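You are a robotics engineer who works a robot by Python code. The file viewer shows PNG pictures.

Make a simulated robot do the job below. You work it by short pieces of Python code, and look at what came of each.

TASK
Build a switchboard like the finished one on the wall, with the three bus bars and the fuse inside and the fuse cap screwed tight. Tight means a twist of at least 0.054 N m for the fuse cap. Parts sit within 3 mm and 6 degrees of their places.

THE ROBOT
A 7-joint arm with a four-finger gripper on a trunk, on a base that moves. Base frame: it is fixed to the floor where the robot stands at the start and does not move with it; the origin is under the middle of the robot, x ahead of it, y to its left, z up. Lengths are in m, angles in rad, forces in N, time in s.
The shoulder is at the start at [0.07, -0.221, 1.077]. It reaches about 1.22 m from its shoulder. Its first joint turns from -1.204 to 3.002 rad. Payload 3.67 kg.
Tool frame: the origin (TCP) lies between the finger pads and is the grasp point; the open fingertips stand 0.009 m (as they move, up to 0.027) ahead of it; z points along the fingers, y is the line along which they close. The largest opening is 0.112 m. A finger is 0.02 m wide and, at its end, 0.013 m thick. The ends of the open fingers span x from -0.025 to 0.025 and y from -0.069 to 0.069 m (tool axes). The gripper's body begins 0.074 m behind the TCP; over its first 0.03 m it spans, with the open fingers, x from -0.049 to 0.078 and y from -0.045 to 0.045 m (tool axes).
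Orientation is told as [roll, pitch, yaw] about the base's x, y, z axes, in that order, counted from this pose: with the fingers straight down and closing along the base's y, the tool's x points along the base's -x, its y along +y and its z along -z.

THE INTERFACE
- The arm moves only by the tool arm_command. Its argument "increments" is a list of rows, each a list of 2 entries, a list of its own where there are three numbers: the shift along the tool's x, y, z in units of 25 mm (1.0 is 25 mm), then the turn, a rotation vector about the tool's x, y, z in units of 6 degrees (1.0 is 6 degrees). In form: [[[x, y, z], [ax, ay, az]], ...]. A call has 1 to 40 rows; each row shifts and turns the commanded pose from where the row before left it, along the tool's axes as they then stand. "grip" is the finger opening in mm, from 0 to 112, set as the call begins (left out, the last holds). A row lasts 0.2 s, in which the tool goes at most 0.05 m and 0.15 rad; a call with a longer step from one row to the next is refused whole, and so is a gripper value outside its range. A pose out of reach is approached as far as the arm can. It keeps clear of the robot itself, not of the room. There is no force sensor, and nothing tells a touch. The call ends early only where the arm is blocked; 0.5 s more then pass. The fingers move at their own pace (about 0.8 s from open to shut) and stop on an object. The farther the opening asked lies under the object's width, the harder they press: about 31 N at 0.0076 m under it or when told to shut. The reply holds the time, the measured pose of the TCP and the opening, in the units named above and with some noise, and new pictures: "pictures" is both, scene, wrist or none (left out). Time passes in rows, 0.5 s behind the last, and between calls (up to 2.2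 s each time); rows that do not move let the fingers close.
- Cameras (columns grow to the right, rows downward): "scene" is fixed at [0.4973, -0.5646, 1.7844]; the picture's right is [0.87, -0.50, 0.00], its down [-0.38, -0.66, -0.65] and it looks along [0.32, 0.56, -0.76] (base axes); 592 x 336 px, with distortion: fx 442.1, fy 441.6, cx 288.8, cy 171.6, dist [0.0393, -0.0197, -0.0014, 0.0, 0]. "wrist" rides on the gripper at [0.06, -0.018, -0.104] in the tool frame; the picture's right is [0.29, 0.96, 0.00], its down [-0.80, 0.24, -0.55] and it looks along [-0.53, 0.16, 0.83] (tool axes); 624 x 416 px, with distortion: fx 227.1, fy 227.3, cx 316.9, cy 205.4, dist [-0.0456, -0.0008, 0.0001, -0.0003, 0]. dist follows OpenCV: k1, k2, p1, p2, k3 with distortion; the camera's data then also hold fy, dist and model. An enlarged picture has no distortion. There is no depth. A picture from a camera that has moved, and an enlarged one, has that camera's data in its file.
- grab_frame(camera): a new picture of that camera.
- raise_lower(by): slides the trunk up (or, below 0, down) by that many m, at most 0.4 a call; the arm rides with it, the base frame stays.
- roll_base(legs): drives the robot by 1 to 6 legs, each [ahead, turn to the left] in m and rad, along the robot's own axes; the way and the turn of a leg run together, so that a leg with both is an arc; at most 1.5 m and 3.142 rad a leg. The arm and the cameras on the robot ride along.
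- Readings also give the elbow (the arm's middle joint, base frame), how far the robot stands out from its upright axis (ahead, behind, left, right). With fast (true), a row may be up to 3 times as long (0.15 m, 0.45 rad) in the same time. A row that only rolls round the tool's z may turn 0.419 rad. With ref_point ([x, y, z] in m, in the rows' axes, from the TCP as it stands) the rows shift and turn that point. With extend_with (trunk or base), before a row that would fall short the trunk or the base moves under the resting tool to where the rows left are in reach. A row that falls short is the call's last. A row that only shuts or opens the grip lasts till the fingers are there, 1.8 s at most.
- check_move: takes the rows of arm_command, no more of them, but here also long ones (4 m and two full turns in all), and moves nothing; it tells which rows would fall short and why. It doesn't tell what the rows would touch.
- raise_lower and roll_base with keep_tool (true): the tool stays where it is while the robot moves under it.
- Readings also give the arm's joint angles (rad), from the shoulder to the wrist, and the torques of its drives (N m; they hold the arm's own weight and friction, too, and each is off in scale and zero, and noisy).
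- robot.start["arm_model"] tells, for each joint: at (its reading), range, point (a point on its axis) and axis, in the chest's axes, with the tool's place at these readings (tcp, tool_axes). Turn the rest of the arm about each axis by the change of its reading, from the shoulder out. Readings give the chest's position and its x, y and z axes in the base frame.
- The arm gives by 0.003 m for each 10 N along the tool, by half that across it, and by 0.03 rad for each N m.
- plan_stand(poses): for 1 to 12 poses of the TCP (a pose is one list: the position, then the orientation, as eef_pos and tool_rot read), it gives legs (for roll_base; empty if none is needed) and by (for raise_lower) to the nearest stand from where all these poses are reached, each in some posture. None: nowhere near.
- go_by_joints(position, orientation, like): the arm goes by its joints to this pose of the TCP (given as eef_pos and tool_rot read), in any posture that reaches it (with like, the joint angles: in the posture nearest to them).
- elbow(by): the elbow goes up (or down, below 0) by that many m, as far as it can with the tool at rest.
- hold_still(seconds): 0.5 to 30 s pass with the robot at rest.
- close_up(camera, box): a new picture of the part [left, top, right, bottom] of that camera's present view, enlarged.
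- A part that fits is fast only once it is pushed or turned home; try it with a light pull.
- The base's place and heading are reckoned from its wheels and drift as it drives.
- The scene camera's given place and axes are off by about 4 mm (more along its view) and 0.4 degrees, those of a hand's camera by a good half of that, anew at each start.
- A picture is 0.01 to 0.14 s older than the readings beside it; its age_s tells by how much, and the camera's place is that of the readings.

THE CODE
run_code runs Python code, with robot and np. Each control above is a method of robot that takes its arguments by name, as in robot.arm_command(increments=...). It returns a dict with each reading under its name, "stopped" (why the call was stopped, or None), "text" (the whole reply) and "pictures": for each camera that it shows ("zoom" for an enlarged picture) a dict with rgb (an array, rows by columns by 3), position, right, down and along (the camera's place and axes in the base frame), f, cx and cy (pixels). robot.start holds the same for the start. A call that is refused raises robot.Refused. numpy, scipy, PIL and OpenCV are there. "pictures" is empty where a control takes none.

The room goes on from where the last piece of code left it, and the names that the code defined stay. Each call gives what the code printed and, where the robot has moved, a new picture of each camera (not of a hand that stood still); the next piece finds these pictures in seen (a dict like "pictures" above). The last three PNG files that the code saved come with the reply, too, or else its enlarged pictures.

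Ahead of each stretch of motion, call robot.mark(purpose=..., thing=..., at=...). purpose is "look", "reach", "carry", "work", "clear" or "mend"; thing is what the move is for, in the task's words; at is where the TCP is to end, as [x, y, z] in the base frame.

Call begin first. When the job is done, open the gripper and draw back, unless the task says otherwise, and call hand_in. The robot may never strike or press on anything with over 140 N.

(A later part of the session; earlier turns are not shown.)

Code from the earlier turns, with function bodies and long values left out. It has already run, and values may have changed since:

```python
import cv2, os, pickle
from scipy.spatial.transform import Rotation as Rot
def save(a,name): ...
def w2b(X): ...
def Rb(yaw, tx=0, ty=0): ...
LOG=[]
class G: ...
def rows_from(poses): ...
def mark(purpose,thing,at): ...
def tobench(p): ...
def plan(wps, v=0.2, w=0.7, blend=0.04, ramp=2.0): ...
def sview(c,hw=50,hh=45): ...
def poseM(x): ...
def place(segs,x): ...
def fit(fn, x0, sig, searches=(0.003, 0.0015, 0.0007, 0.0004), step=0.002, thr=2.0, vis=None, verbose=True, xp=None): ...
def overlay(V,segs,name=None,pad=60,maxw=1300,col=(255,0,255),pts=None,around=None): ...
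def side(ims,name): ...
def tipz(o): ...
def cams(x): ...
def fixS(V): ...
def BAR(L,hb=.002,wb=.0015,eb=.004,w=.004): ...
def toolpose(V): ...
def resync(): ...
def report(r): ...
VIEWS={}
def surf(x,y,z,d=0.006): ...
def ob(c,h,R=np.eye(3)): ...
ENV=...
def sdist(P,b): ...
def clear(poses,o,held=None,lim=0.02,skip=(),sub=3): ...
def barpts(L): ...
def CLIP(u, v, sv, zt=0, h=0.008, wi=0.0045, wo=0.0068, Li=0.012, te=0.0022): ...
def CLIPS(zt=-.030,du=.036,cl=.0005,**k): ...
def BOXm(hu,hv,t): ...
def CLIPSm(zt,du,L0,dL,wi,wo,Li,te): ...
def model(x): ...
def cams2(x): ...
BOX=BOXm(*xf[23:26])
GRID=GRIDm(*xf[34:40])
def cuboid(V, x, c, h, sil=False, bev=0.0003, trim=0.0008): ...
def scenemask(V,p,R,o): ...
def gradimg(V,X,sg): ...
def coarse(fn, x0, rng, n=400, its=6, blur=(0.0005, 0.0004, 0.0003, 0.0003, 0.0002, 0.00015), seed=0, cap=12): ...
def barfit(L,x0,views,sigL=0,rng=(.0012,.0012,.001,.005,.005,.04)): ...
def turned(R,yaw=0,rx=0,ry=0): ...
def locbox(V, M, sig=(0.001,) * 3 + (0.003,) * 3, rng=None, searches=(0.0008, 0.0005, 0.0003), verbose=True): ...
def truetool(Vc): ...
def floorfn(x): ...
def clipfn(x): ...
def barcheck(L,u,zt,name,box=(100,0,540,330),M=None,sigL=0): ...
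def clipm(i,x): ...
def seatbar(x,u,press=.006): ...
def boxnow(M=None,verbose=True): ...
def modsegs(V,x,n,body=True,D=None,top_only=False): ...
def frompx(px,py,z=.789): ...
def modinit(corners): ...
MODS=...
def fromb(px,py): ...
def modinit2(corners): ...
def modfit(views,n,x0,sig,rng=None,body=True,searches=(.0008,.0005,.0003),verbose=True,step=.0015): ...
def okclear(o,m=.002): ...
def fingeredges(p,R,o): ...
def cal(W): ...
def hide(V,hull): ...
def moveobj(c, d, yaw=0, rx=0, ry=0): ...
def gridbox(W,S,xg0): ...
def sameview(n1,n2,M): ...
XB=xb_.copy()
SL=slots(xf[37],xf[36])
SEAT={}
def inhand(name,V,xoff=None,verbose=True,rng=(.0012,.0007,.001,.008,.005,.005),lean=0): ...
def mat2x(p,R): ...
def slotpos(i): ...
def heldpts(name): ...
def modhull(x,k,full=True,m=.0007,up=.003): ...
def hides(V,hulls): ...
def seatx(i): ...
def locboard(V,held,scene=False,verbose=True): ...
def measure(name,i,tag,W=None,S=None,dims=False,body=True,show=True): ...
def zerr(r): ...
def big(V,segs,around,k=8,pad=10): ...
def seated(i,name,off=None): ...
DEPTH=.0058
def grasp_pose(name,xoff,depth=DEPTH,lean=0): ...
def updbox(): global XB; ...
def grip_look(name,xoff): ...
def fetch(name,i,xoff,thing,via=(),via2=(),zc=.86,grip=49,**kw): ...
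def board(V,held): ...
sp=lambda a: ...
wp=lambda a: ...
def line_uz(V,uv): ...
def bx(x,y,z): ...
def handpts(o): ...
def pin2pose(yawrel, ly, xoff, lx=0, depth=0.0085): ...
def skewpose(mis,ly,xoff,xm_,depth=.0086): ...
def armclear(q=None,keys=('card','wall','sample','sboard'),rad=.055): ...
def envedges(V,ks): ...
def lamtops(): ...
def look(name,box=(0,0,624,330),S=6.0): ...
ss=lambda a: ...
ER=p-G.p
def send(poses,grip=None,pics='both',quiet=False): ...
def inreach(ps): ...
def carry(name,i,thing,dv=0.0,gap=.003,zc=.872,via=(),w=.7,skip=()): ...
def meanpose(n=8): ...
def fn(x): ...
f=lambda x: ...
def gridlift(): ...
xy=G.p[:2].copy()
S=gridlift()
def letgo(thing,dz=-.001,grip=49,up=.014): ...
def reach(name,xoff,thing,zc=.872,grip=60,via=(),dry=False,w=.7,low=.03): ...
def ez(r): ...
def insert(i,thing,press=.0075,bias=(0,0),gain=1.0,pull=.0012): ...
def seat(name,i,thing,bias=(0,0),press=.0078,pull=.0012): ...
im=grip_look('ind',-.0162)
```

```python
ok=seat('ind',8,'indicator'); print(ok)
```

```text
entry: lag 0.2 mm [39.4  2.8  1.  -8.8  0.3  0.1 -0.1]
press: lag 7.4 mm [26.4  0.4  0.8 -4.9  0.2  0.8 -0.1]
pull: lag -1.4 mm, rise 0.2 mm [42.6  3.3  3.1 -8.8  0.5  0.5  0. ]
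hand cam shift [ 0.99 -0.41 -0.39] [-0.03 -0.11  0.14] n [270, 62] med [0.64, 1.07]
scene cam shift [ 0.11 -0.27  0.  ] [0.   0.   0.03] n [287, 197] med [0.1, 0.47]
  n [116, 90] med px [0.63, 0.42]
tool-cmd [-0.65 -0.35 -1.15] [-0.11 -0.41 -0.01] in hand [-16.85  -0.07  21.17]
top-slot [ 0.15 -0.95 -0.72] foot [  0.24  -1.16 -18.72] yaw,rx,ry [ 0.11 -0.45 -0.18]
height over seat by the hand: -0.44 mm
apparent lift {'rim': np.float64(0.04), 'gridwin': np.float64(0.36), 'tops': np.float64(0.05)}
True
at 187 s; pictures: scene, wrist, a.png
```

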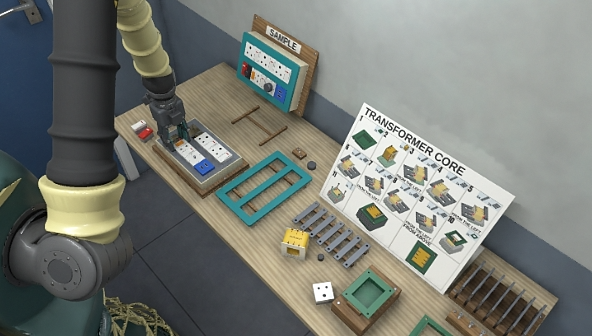

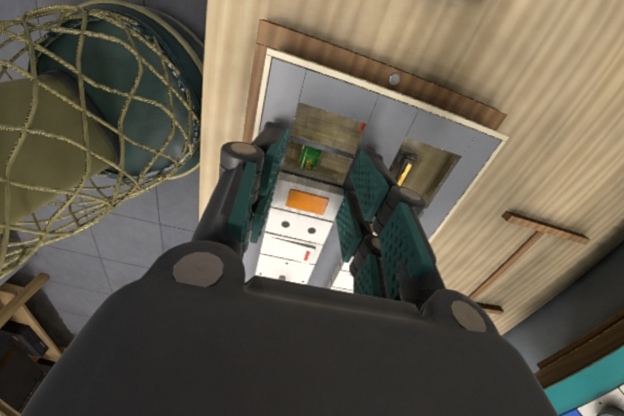

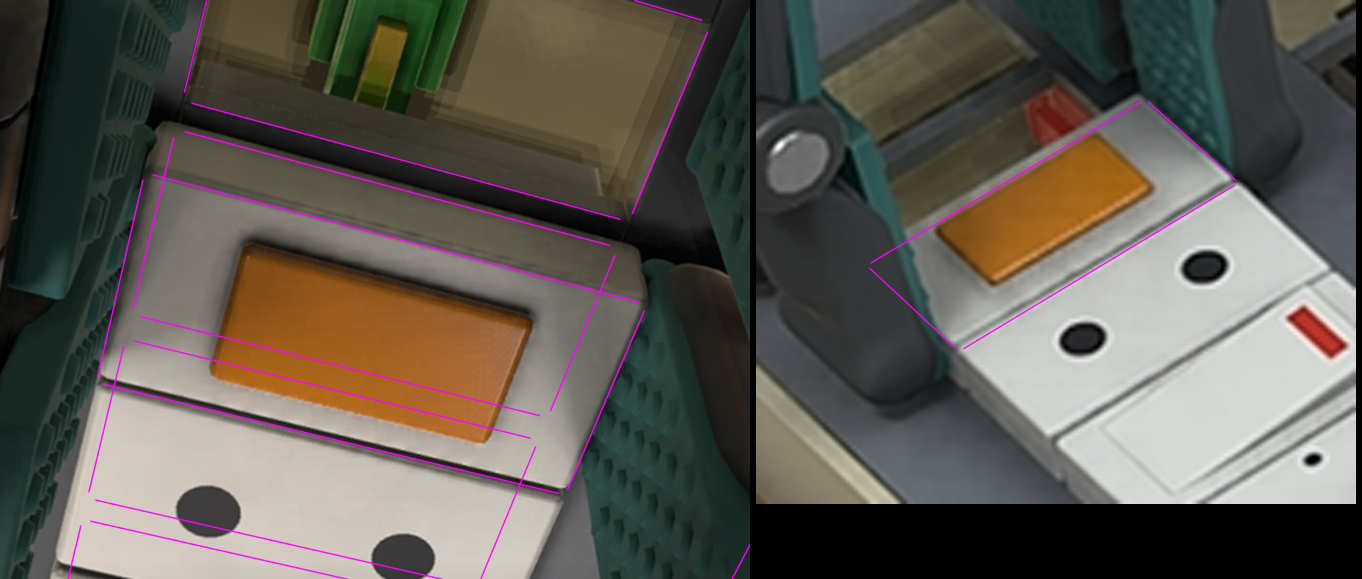

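```python
SEAT[8]=('ind',np.r_[SL[8][0]+.0001,SL[8][1]-.0001,.0096,0])
def fetch(name,i,xoff,thing,zc=.872,zc2=.876,**kw):
    reach(name,xoff,thing,zc=zc); im=grip_look(name,xoff); updbox()
    carry(name,i,thing,zc=zc2,**kw); x=measure(name,i,name+'_h'); side([cv2.imread('a.png')[...,::-1],im],'b.png'); os.remove('a.png')
letgo('indicator')
fetch('swC',1,-.0162,'switch',zc=.868,zc2=.874,dv=.0008)
```

```text
clearance {'hand:swC': (8.0, 9)} of 11
t 190.2 stop None p [713.7 444.3 809.7] err [-1.1  2.   0.3] rot err [ 0.06 -0.06 -0.13] open 60.5
  q [ 2.4  -0.26  0.37  1.83 -0.14 -0.54  2.7 ] tau [ 45.72  11.5    0.54 -10.2    0.21   0.14  -0.06] chest z 1.0766
  by cam: err [-0.51  0.16 -0.15] rot [ 0.    0.01 -0.11]
t 191.3 stop None p [714.2 444.4 809.7] err [-0.6  2.1  0.3] rot err [-0.06 -0.06 -0.13] open 44.6
  q [ 2.4  -0.26  0.37  1.83 -0.14 -0.54  2.7 ] tau [ 43.97  11.95   0.86 -10.47   0.15   0.12  -0.03] chest z 1.0766
  by cam: err [-0.08  0.32 -0.12] rot [-0.02  0.02 -0.13]
in hand [-16.43   0.02  21.78] [-0.57 -0.4   0.33]
scene cam shift [ 0.08 -0.33  0.  ] [0.   0.   0.03] n [388, 228] med [0.07, 0.43]
box now [782.73 193.61 804.37  -6.56]
clearance {'held:table': (2.7, 0), 'held:seat2': (2.1, 9), 'held:box': (3.3, 10)} of 11
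t 193.9 stop None p [815.8 255.5 858.2] err [-0.9  1.2  0.6] rot err [-0.23 -0.28  0.12] open 44.6
  q [ 2.52  0.04  0.18  2.03 -0.28 -0.52  2.51] tau [42.31 -0.22  2.27 -9.12  0.3  -0.05 -0.14] chest z 1.0772
  by cam: err [1.11 1.01 1.34] rot [-0.07 -0.31  0.16]
hand cam shift [-0.71 -0.   -0.46] [-0.11  0.06 -0.02] n [318, 103] med [0.38, 1.17]
scene cam shift [0.06 0.07 0.  ] [0. 0. 0.] n [283, 213] med [0.1, 0.46]
  n [221, 188] med px [0.55, 0.39]
tool-cmd [-0.42  0.37  0.89] [-0.17 -0.26  0.14] in hand [-16.44  -0.05  21.71]
top-slot [ 0.15  0.09 22.31] foot [ 0.26 -0.04  4.31] yaw,rx,ry [ 0.12 -0.27 -0.23]
at 194 s; pictures: scene, wrist, b.png
```

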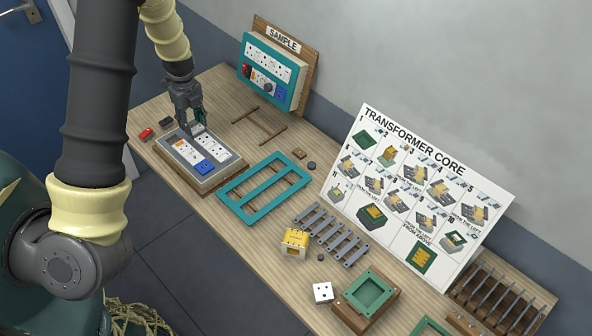

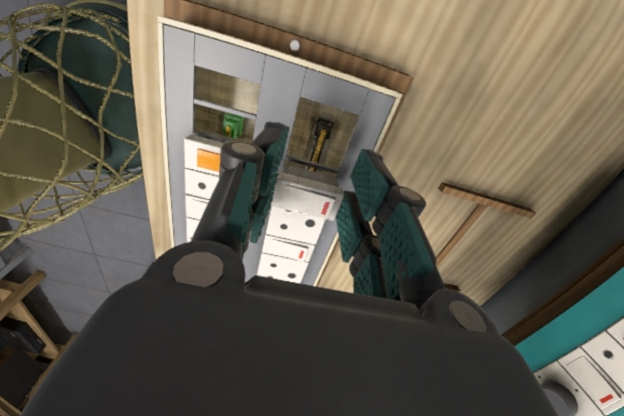

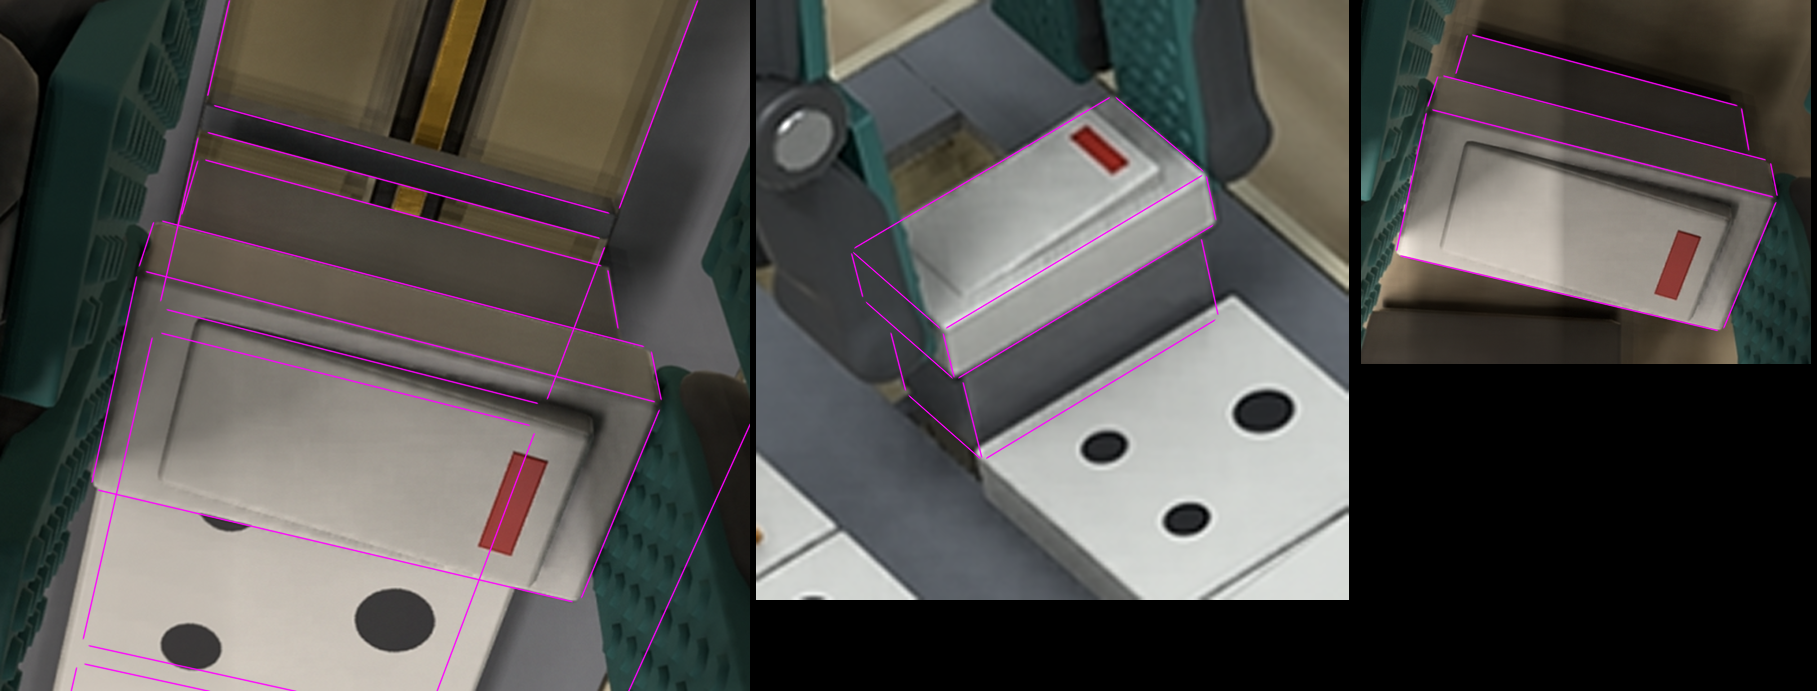

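```python
ok=seat('swC',1,'switch'); print(ok)
```

```text
entry: lag -0.5 mm [43.1 -0.6  3.6 -9.4  0.4 -0.  -0. ]
press: lag 7.6 mm [31.1 -2.2  1.2 -3.6  0.5 -0.3 -0.1]
pull: lag -1.1 mm, rise 0.3 mm [45.4  1.8  3.6 -9.7  0.8  0.3  0.2]
hand cam shift [ 0.99 -0.75  0.51] [ 0.08  0.17 -0.  ] n [306, 89] med [0.38, 0.57]
scene cam shift [0.08 0.06 0.  ] [0. 0. 0.] n [274, 210] med [0.11, 0.48]
  n [116, 71] med px [0.28, 0.07]
tool-cmd [-0.35  0.24 -0.68] [-0.23 -0.25  0.19] in hand [-16.9    0.02  22.28]
top-slot [ 0.04 -0.46 -0.92] foot [  0.17  -0.43 -18.92] yaw,rx,ry [ 0.    0.07 -0.26]
height over seat by the hand: 0.05 mm
apparent lift {'rim': np.float64(-0.06), 'gridwin': np.float64(0.1), 'tops': np.float64(0.08)}
True
at 197 s; pictures: scene, wrist, a.png
```

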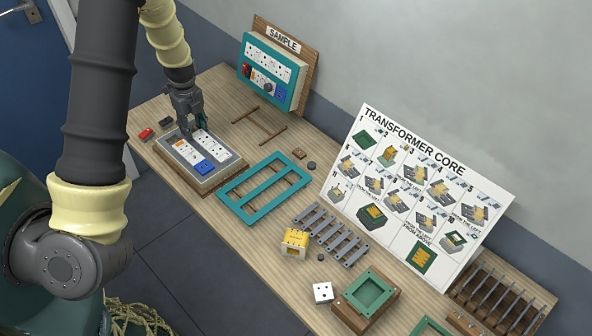

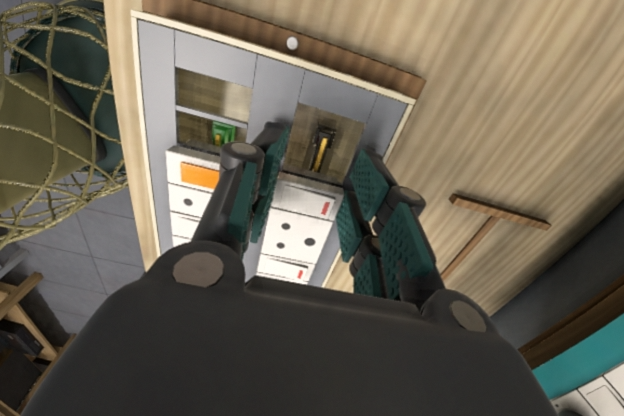

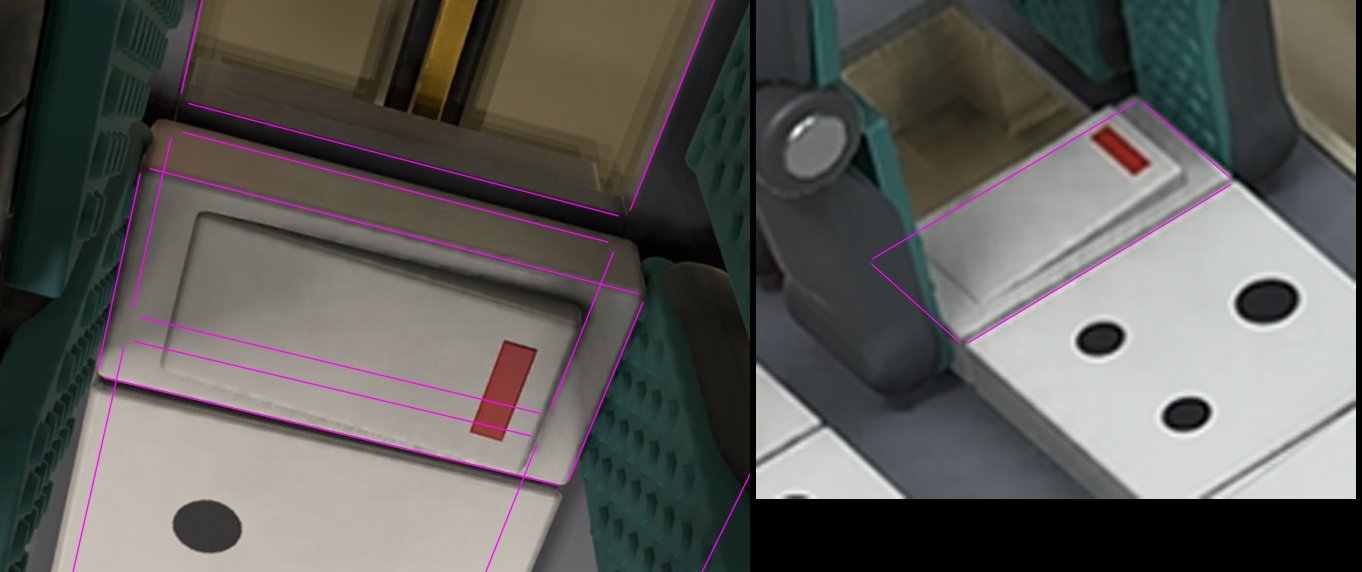

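```python
SEAT[1]=('swC',np.r_[SL[1][0],SL[1][1]-.0001,.0096,0])
letgo('switch')
fetch('fh',7,-.0162,'fuse holder',zc=.868,zc2=.874,dv=.001)
```

```text
clearance {'hand:fh': (8.0, 7)} of 9
t 200.6 stop None p [787.6 400.6 809.1] err [-0.4  1.4 -0.3] rot err [ 0.01 -0.17 -0.14] open 60.3
  q [ 2.37 -0.14  0.3   1.81 -0.21 -0.56  2.58] tau [ 48.01   7.34   1.75 -10.11   0.06   0.1   -0.02] chest z 1.0781
  by cam: err [-0.25  1.59  1.61] rot [ 0.   -0.11 -0.07]
t 201.6 stop None p [787.1 399.4 809.9] err [-0.9  0.1  0.5] rot err [-0.05 -0.17 -0.14] open 44.2
  q [ 2.37 -0.14  0.3   1.81 -0.21 -0.56  2.58] tau [ 47.47   7.38   1.35 -10.32   0.05   0.02  -0.03] chest z 1.0781
  by cam: err [ 0.14  0.74 -0.29] rot [-0.   -0.13 -0.13]
in hand [-15.83  -0.11  21.02] [-0.02 -0.13  0.41]
scene cam shift [0.03 0.01 0.  ] [ 0.  0. -0.] n [349, 240] med [0.06, 0.46]
box now [782.69 193.6  804.37  -6.49]
clearance {'held:table': (3.6, 0), 'held:seat8': (2.5, 8), 'held:box': (3.3, 8)} of 9
t 203.8 stop None p [751.1 277.5 858.1] err [-0.1  0.6  1.4] rot err [ 0.21 -0.25  0.07] open 44.2
  q [ 2.56 -0.05  0.25  2.11 -0.21 -0.46  2.57] tau [39.36  4.48  0.73 -8.73  0.12  0.18 -0.13] chest z 1.0782
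  by cam: err [-0.07  1.13  1.41] rot [ 0.27 -0.17  0.19]
hand cam shift [ 0.18 -0.71 -0.2 ] [0.05 0.05 0.15] n [177, 90] med [0.68, 0.91]
scene cam shift [0.05 0.16 0.  ] [0. 0. 0.] n [243, 225] med [0.09, 0.44]
  n [236, 183] med px [0.62, 0.33]
tool-cmd [-0.69 -0.16  1.2 ] [ 0.32 -0.12  0.34] in hand [-15.77  -0.11  20.97]
top-slot [-0.06  0.03 22.47] foot [-0.02  0.08  4.47] yaw,rx,ry [ 0.21  0.11 -0.07]
at 204 s; pictures: scene, wrist, b.png
```

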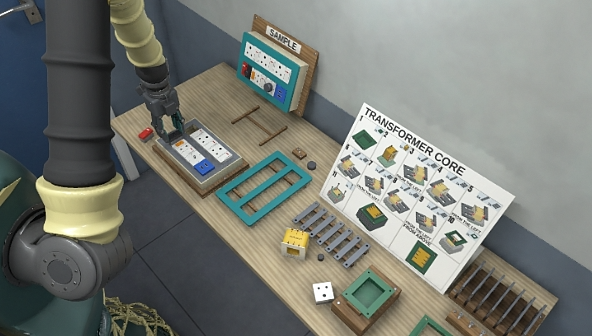

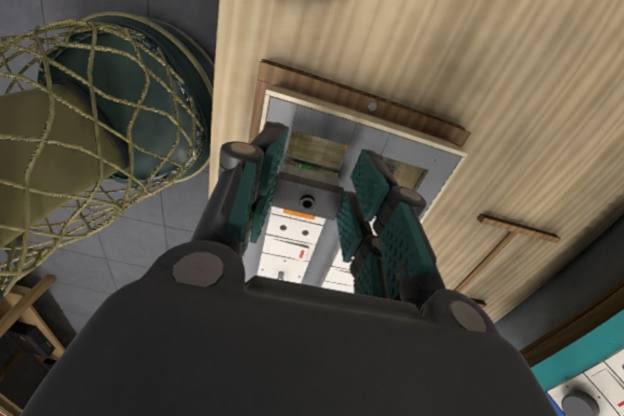

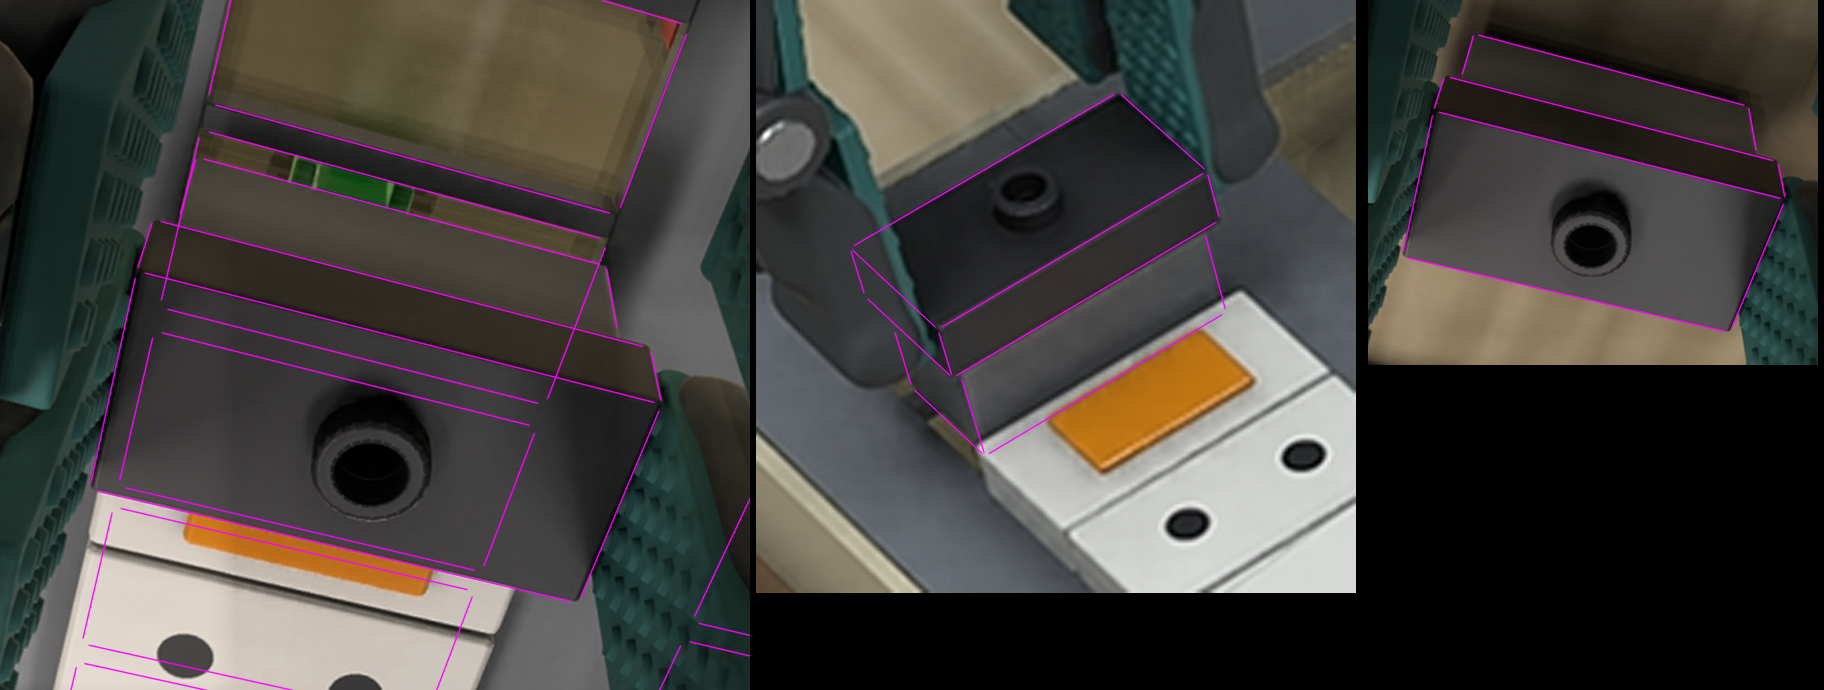

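```python
VIEWS['fh_hc']=G.Wc; FHx=G.x.copy(); FHS=fixS(sview(G.x[:3],16,12))
ok=seat('fh',7,'fuse holder'); print(ok)
```

```text
entry: lag -1.5 mm [40.8  3.7  1.  -8.9  0.1  0.1 -0.1]
press: lag 7.9 mm [28.   2.7 -0.7 -5.6  0.2  0.8 -0.1]
pull: lag -0.4 mm, rise 0.7 mm [42.8  5.1  1.  -8.7  0.3  0.1 -0.1]
hand cam shift [ 0.02  0.51 -0.57] [-0.   -0.01 -0.  ] n [167, 64] med [0.18, 0.51]
scene cam shift [-0.01  0.15  0.  ] [0.   0.   0.02] n [242, 223] med [0.08, 0.43]
  n [121, 96] med px [0.14, 0.28]
tool-cmd [-0.67  0.52 -0.05] [ 0.09 -0.38 -0.15] in hand [-16.31   0.22  21.73]
top-slot [ 0.28 -0.01 -0.75] foot [  0.41  -0.02 -18.75] yaw,rx,ry [-0.53 -0.03 -0.28]
height over seat by the hand: 0.41 mm
apparent lift {'rim': np.float64(-0.04), 'gridwin': np.float64(0.17), 'tops': np.float64(0.24)}
True
at 207 s; pictures: scene, wrist, a.png
```

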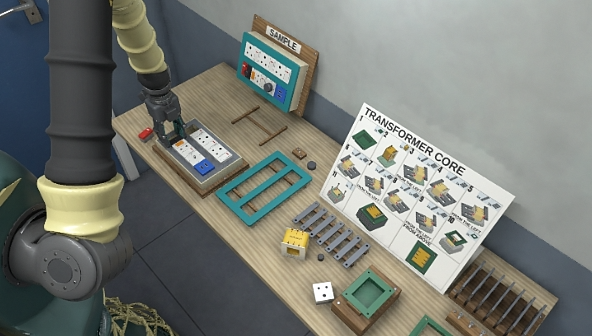

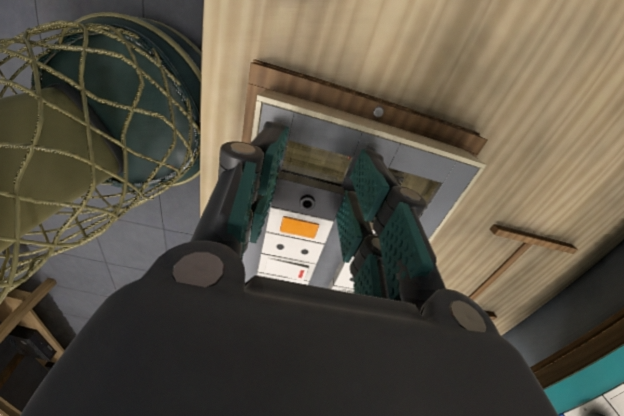

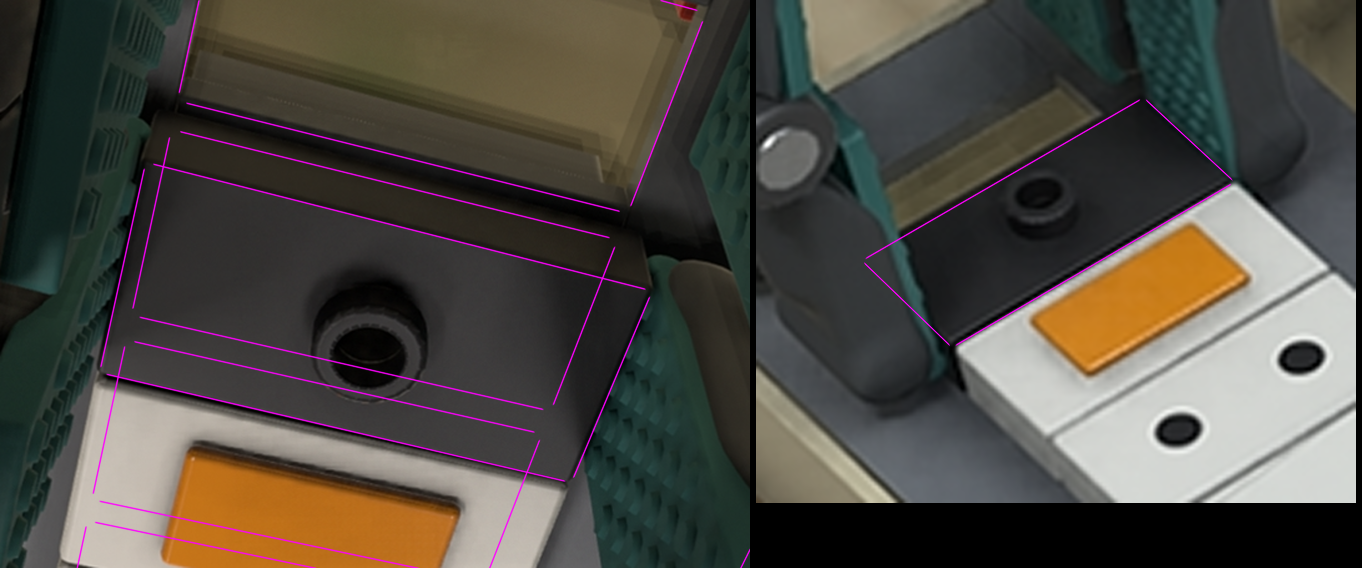

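```python
VIEWS['fh_inc']=G.Wc; FHx2=G.x.copy(); FHS2=locboard(scenemask(fixS(sview(XB[:3],62,50)),*G.tool,G.r['opening']),[],True)[0]
ENV['collar']=ob(slotpos(7)+[0,0,.002],(.005,.005,.003))
letgo('fuse holder')
fetch('red',6,-.0162,'red switch',zc=.868,zc2=.874,dv=.001)
```

```text
scene cam shift [-0.07  0.03  0.  ] [0.   0.   0.03] n [261, 235] med [0.08, 0.47]
clearance {'hand:red': (8.0, 7)} of 9
t 210.6 stop None p [707.9 397.2 810.3] err [0.6 1.7 0.9] rot err [-0.23 -0.29  0.07] open 60.0
  q [ 2.43 -0.19  0.38  1.94 -0.26 -0.49  2.55] tau [ 44.27   9.22   2.18 -10.3    0.17   0.15  -0.08] chest z 1.0777
  by cam: err [-0.28  1.13  1.02] rot [-0.23 -0.08  0.08]
t 211.7 stop None p [707.5 396.9 810.4] err [0.2 1.4 1. ] rot err [-0.17 -0.27  0.07] open 44.4
  q [ 2.43 -0.19  0.38  1.94 -0.26 -0.49  2.55] tau [42.68 10.06  1.75 -9.32  0.17  0.17 -0.03] chest z 1.0777
  by cam: err [-0.64  0.85  1.02] rot [-0.21 -0.11  0.07]
in hand [-16.65   0.01  22.72] [ 0.09  0.23 -0.04]
scene cam shift [-0.1   0.02  0.  ] [0.   0.   0.04] n [311, 252] med [0.11, 0.44]
box now [782.79 193.58 804.37  -7.16]
clearance {'held:table': (1.5, 0), 'held:seat7': (2.1, 7), 'held:collar': (8.1, 7), 'held:box': (3.3, 8)} of 9
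t 213.9 stop None p [750.3 301.5 858.2] err [-0.7  1.2 -0.2] rot err [-0.19 -0.12  0.01] open 44.4
  q [ 2.55 -0.07  0.27  2.07 -0.23 -0.49  2.61] tau [40.35  5.62  1.14 -9.97  0.12  0.01 -0.13] chest z 1.0776
  by cam: err [-0.91  0.44  0.34] rot [-0.19 -0.1   0.02]
hand cam shift [ 0.72  0.73 -0.06] [0.02 0.   0.02] n [81, 90] med [0.38, 0.48]
scene cam shift [-0.04 -0.04  0.  ] [ 0.    0.   -0.03] n [233, 236] med [0.12, 0.37]
  n [232, 191] med px [0.8, 0.5]
tool-cmd [-0.99  0.57  0.27] [-0.16 -0.1   0.04] in hand [-16.6   -0.04  22.44]
top-slot [-0.5   0.56 21.9 ] foot [-0.48  0.45  3.9 ] yaw,rx,ry [-0.11 -0.22 -0.04]
at 214 s; pictures: scene, wrist, b.png
```

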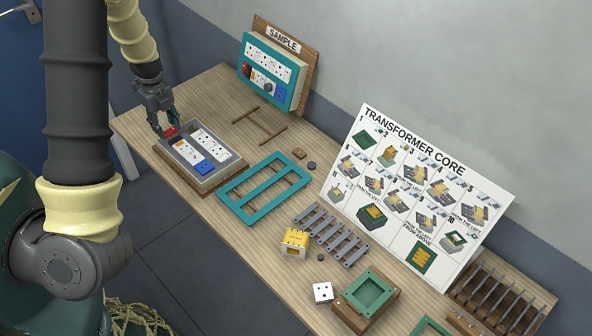

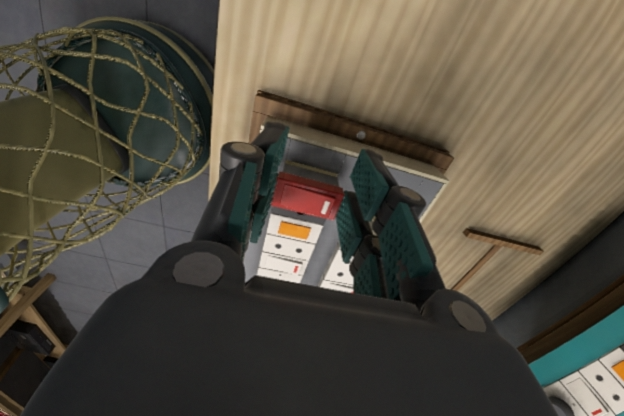

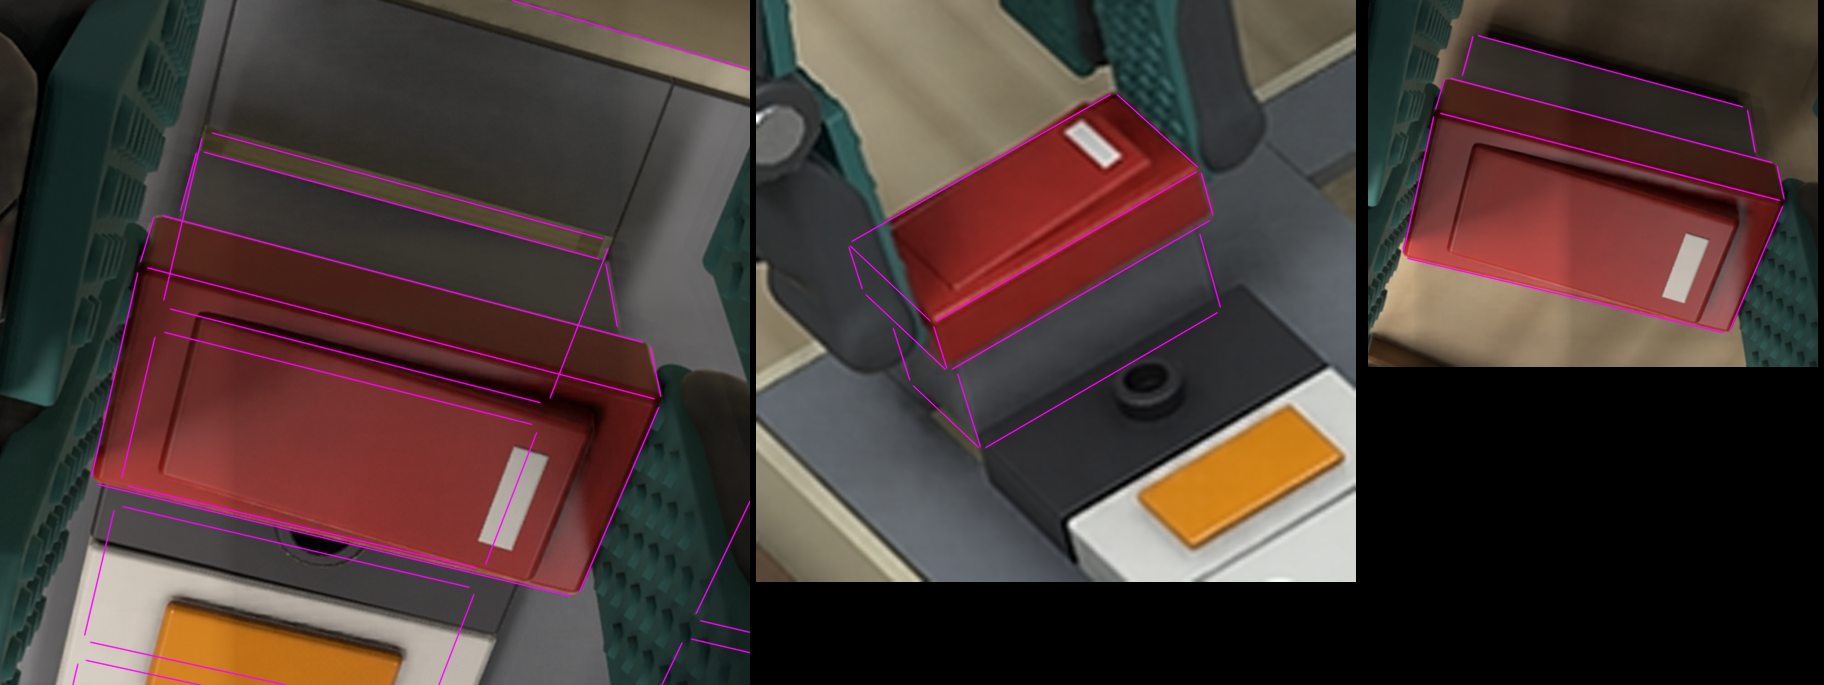

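```python
ok=seat('red',6,'red switch',pull=.0011); print(ok)
```

```text
entry: lag -0.6 mm [41.3  4.7  1.3 -9.5  0.1  0.1 -0.1]
press: lag 7.3 mm [28.8  2.2  0.6 -5.   0.2  0.5 -0.1]
pull: lag -1.3 mm, rise 0.2 mm [43.7  5.5  0.4 -9.   0.1  0.1 -0.1]
hand cam shift [0.52 0.23 0.61] [-0.01 -0.03 -0.15] n [59, 69] med [0.12, 0.41]
scene cam shift [ 0.04 -0.03  0.  ] [ 0.    0.   -0.02] n [239, 234] med [0.11, 0.39]
  n [113, 91] med px [0.75, 0.32]
tool-cmd [-0.76  0.63 -1.38] [-0.27 -0.05 -0.1 ] in hand [-16.97  -0.04  21.91]
top-slot [ 0.15 -0.24 -0.12] foot [  0.09  -0.46 -18.12] yaw,rx,ry [-0.08 -0.45  0.13]
height over seat by the hand: -0.25 mm
apparent lift {'rim': np.float64(-0.11), 'gridwin': np.float64(-0.2), 'tops': np.float64(-0.07)}
True
at 217 s; pictures: scene, wrist, a.png
```

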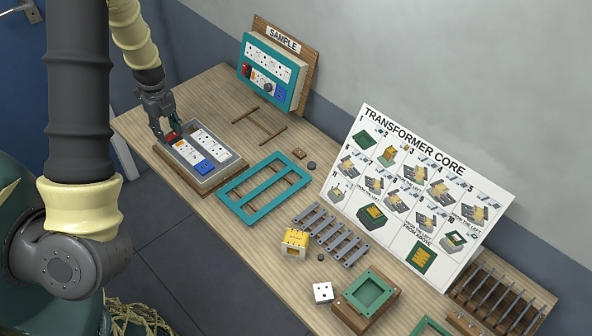

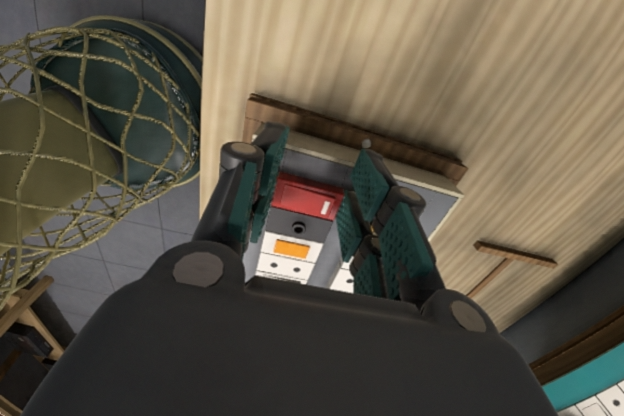

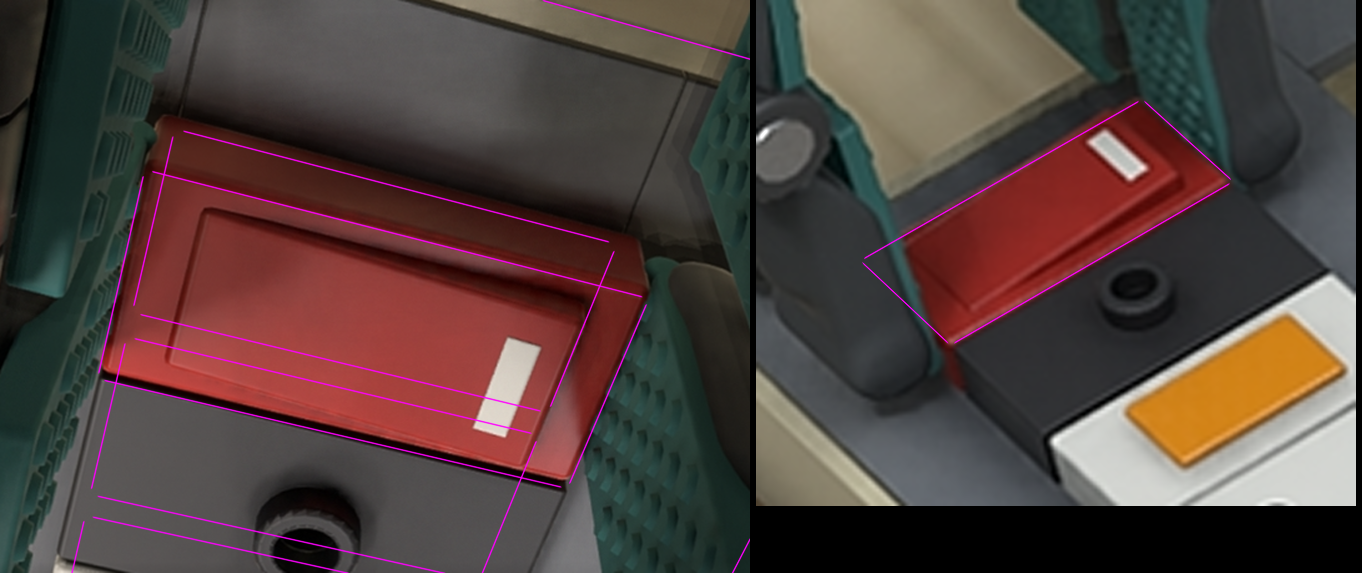

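```python
k,xs=MODS['sockC']; print(xs,ENV['block'],ENV['shell'],ENV['cap'],ENV['bobbin'],ER)
S=fixS(sview(np.array([.75,-.40,.775]),60,48))
def boxsegs(b):
    c,h,R=b; out=[]
    for a in range(3):
        for s1 in(-1,1):
            for s2 in(-1,1):
                e=np.zeros((2,3)); e[:,a]=[-h[a],h[a]]; e[:,(a+1)%3]=s1*h[(a+1)%3]; e[:,(a+2)%3]=s2*h[(a+2)%3]; out.append(e@R.T+c)
    return np.array(out)
sg=np.r_[boxsegs(ENV['block']),boxsegs(ENV['sockC'])]
save(overlay(S,sg,maxw=1300,pad=120),'d.png')
for xo in(-.0055,0,.0055,.010,.015,.021):
    T,Rg=grasp_pose('sockC',xo); print(xo,end=' '); clear([(T,Rg)],.050,lim=.02,sub=0,skip=('sockC',))
```

```text
[ 0.7287 -0.3828  0.7886 -2.1775] (array([ 0.7875, -0.466 ,  0.781 ]), array([0.0727, 0.046 , 0.0212]), array([[1., 0., 0.],
       [0., 1., 0.],
       [0., 0., 1.]])) (array([ 0.7905, -0.466 ,  0.81  ]), array([0.049 , 0.0402, 0.0105]), array([[1., 0., 0.],
       [0., 1., 0.],
       [0., 0., 1.]])) (array([ 0.793, -0.313,  0.768]), array([0.009, 0.009, 0.008]), array([[1., 0., 0.],
       [0., 1., 0.],
       [0., 0., 1.]])) (array([ 0.771 , -0.2445,  0.79  ]), array([0.025, 0.032, 0.031]), array([[ 0.848 , -0.5299,  0.    ],
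       [ 0.5299,  0.848 ,  0.    ],
       [ 0.    ,  0.    ,  1.    ]])) [-0.0016  0.0022 -0.    ]
-0.0055 clearance {'hand:block': (-11.8, 0), 'hand:shell': (4.6, 0)} of 1
0 clearance {'hand:block': (-8.7, 0), 'hand:shell': (10.1, 0)} of 1
0.0055 clearance {'hand:block': (-5.5, 0), 'hand:shell': (15.5, 0)} of 1
0.01 clearance {'hand:block': (-3.0, 0), 'hand:shell': (19.8, 0)} of 1
0.015 clearance {'hand:block': (-0.1, 0)} of 1
0.021 clearance {'hand:block': (5.8, 0)} of 1
at 217 s; pictures: d.png
```

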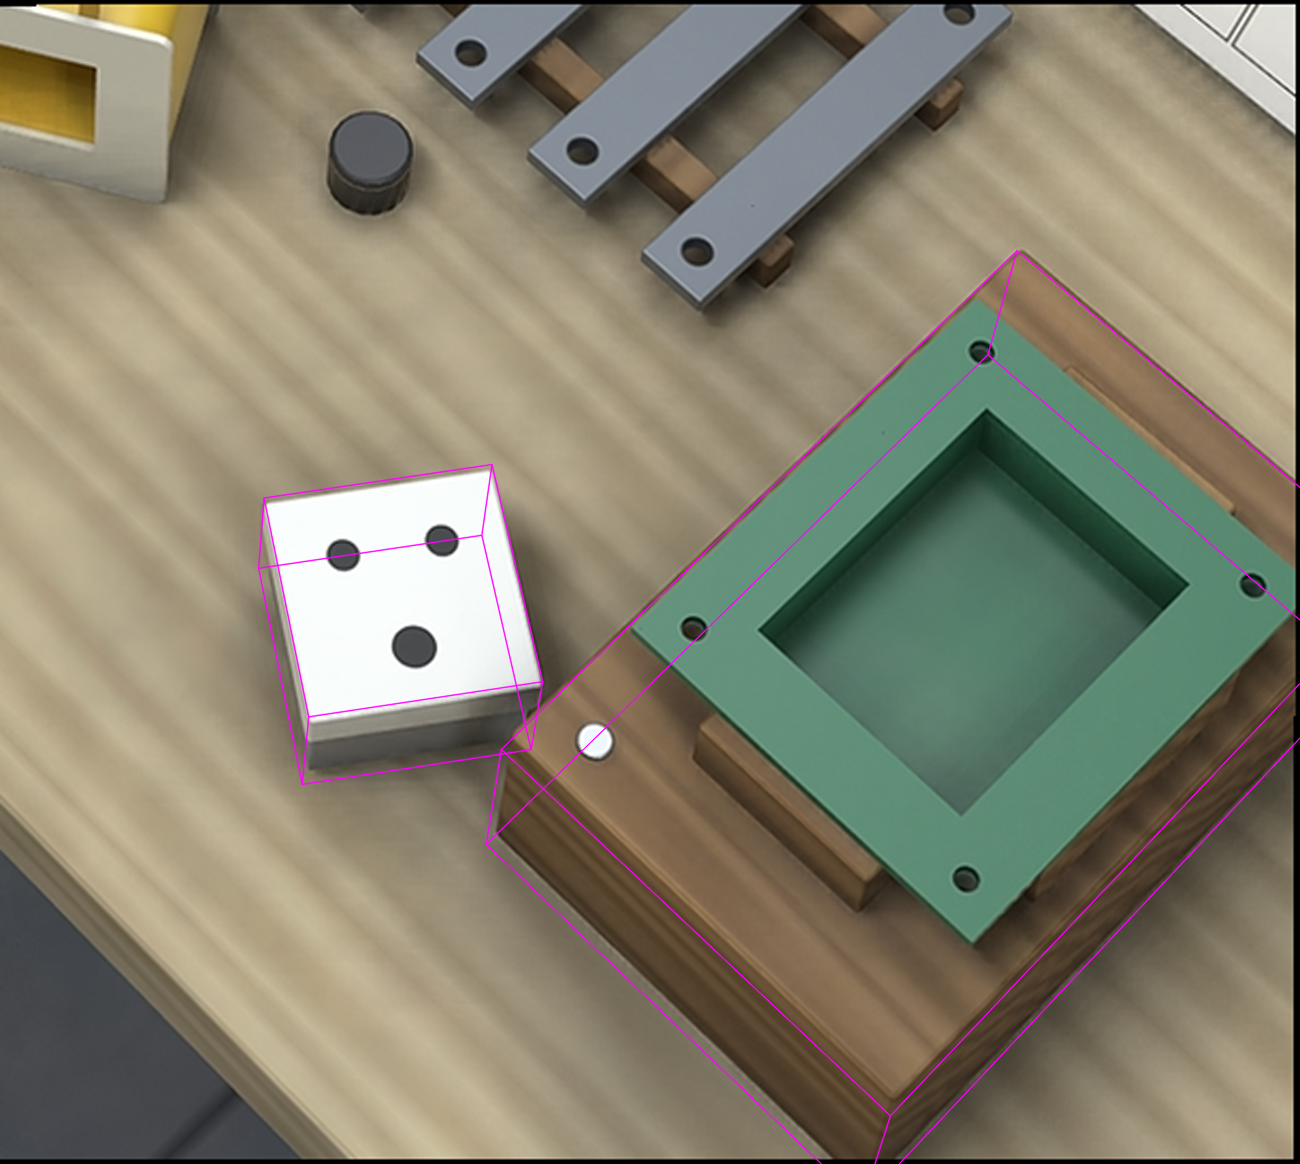

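```python
def grasp_pose(name,xoff,depth=DEPTH,lean=0,flip=False):
    k,x=MODS[name]; Rg=Rb(np.degrees(x[3])+(90 if flip else -90),0,lean)
    return x[:3]+[0,0,-depth]-Rg@[xoff,0,tipz(.044)],Rg
def dense(wps,dl=.06,da=.25):
    out=[]; p,R=G.p,G.R
    for q,Q in wps:
        rv=Rot.from_matrix(R.T@Q).as_rotvec(); n=int(np.ceil(max(np.linalg.norm(q-p)/dl,np.linalg.norm(rv)/da,1)))
        out+=[(p+(q-p)*t,R@Rot.from_rotvec(rv*t).as_matrix()) for t in(np.arange(n)+1)/n]; p,R=q,Q
    return out
T,Rg=grasp_pose('sockC',-.021,flip=True); print(T)
clear([(T,Rg)],.053,lim=.03,sub=0,skip=('sockC',))
H0=slotpos(0)+[0,-.021,.042]
w=[(np.r_[G.p[:2],.89],G.R),(np.r_[T[:2],.89],Rg),(T,Rg),(np.r_[T[:2],.89],Rg),(np.r_[H0[:2],.89],Rb(90)),(H0,Rb(90))]
ps=dense(w); print(len(ps)); print(robot.check_move(increments=rows_from(ps))['text'])
print({k:v for k,v in G.r.items() if k not in('pictures','text')})
```

```text
[ 0.7114 -0.3708  0.8094]
clearance {'hand:table': (21.7, 0), 'hand:block': (6.0, 0)} of 1
29
would fall short: row 8, 9, 10, 11, 12 (row 8: joint 4 at its end (1 is at the shoulder); short by 0.047 m and 0.07 rad; another posture of the arm reaches the last pose; with extend_with the robot looks for a place from which the rows are in reach)
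{'stopped': None, 'clock': 216.5, 'eef_pos': [0.6576, 0.4711, 0.8364], 'tool_rot': [0.004, -0.008, -1.337], 'opening': 0.0444, 'joint angles': [2.512, -0.086, 0.26, 2.068, -0.216, -0.454, 2.597], 'joint torques': [43.68, 5.48, 0.44, -9.05, 0.12, 0.12, -0.07], 'elbow': [0.5702, 0.2444, 1.473], "joints allow a turn about the tool's z of": [0.698, -6.283], 'trunk travel left (down, up)': [-0.526, 0.314], 'robot x, y, heading': [0.1701, 0.071, 0.802], 'stands out': [0.694, 0.28, 0.3, 0.3], 'chest position': [0.1706, 0.0703, 1.0783], 'chest axes': [[0.6945, 0.7195, -0.0003], [-0.7195, 0.6945, 0.0002], [0.0003, 0.0001, 1.0]]}
at 217 s; pictures: scene, wrist
```

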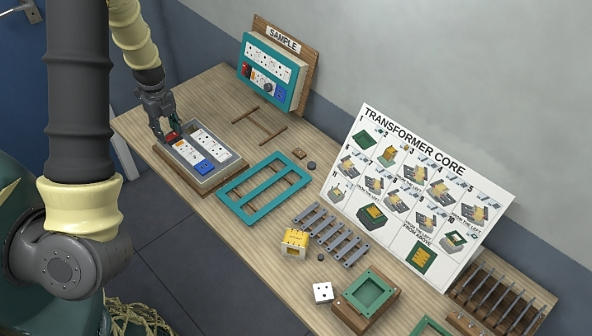

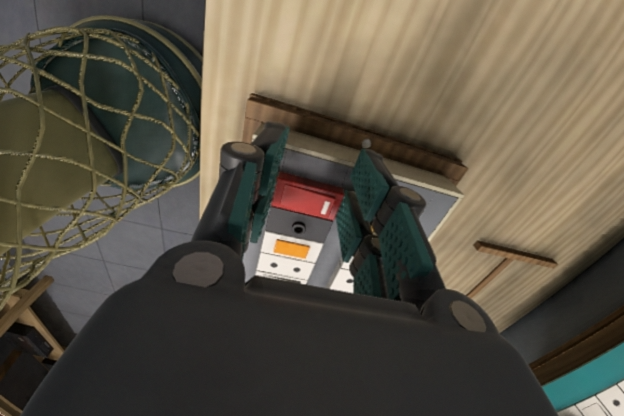

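```python
for uu,u2 in((.80,.785),(.82,.795),(.84,.81)):
    w=[(np.r_[G.p[:2],.885],G.R),(np.array([uu,-.05,.885]),Rb(-65)),(np.array([u2,-.25,.885]),Rb(-45)),(np.r_[T[:2],.875],Rg),(T,Rg),(np.r_[T[:2],.885],Rg),
       (np.array([u2,-.25,.895]),Rb(-10)),(np.array([uu,-.05,.895]),Rb(30)),(np.r_[H0[:2],.89],Rb(90)),(H0,Rb(90))]
    ps=dense(w); print(uu,len(ps),robot.check_move(increments=rows_from(ps))['text'])
```

```text
0.8 32 every row is in reach
0.82 32 every row is in reach
0.84 33 every row is in reach
at 217 s; pictures: scene, wrist
```

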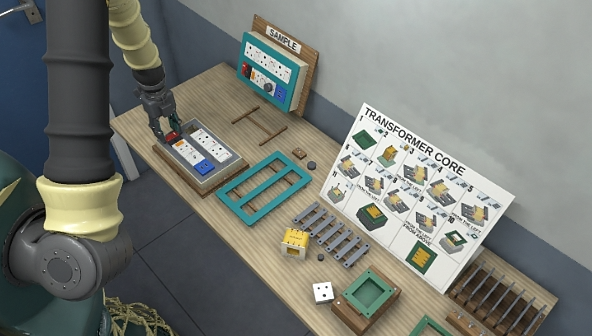

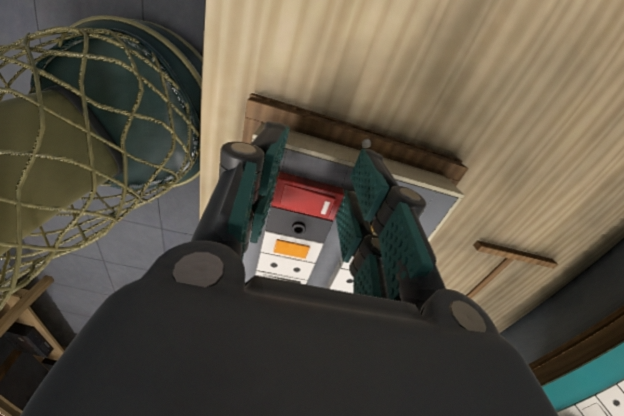

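```python
letgo('red switch')
Th=T+[0,0,.027]-ER
ps=plan([(np.r_[G.p[:2],.878],G.R,.15),(np.array([.81,-.05,.885]),Rb(-65)),(np.array([.79,-.25,.885]),Rb(-45)),(np.r_[Th[:2],.872],Rg),(Th,Rg,.12)],blend=[.02,.12,.06,.02,0],v=.24)
o=clear(ps,.053,lim=.02); okclear(o,.004); inreach(ps)
mark('reach','socket',T); send(ps,grip=53); armclear()
W=look('sockC_h0',(150,30,520,300)); p,R=truetool(W)
x0=np.r_[xs,0,0]
x,o=modfit([W],2,x0,[.002,.002,.0005,.03,.003,.003],rng=(.002,.002,.0004,.02,0,0)); pm,Rm=poseM(x)
print('tool-cmd',(p-G.p)*1000,'moved',(x-x0)*1000,'module in hand',R.T@(pm-p)*1000,np.degrees(Rot.from_matrix(Rb(90)@R.T@Rm).as_rotvec()))
b=ENV['block']; save(overlay(W,np.r_[o[0][1],boxsegs(b)],around=o[0][1],maxw=1100,pad=350),'d.png')
```

```text
clearance {'hand:seat7': (12.6, 0), 'hand:seat6': (12.4, 0), 'hand:block': (7.4, 18), 'hand:sockC': (18.5, 18)} of 19
t 222.0 stop None p [ 711.9 -372.2  837.1] err [-1.1  0.8  0.6] rot err [-0.02 -0.13 -0.31] open 53.2
  q [ 2.94  0.46 -1.13  2.4   0.   -0.24 -0.01] tau [ 13.87 -30.12  -0.55  -5.29   0.21   0.06  -0.07] chest z 1.0770
  by cam: err [0.42 0.01 0.39] rot [ 0.02 -0.15 -0.2 ]
elbow [ 0.59  -0.286  1.515] wrist [ 0.711 -0.371  1.057] {'card': 290, 'wall': 375, 'sample': 519, 'sboard': 535}
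  n [183] med px [0.65]
tool-cmd [-0.3753 -0.5869  0.3913] moved [ 0.535  -2.3436  0.0195 -0.1045  1.6415  1.5465] module in hand [-20.0736  -0.0372  48.2688] [-0.0155 -0.0114  0.1934]
at 222 s; pictures: scene, wrist, d.png
```

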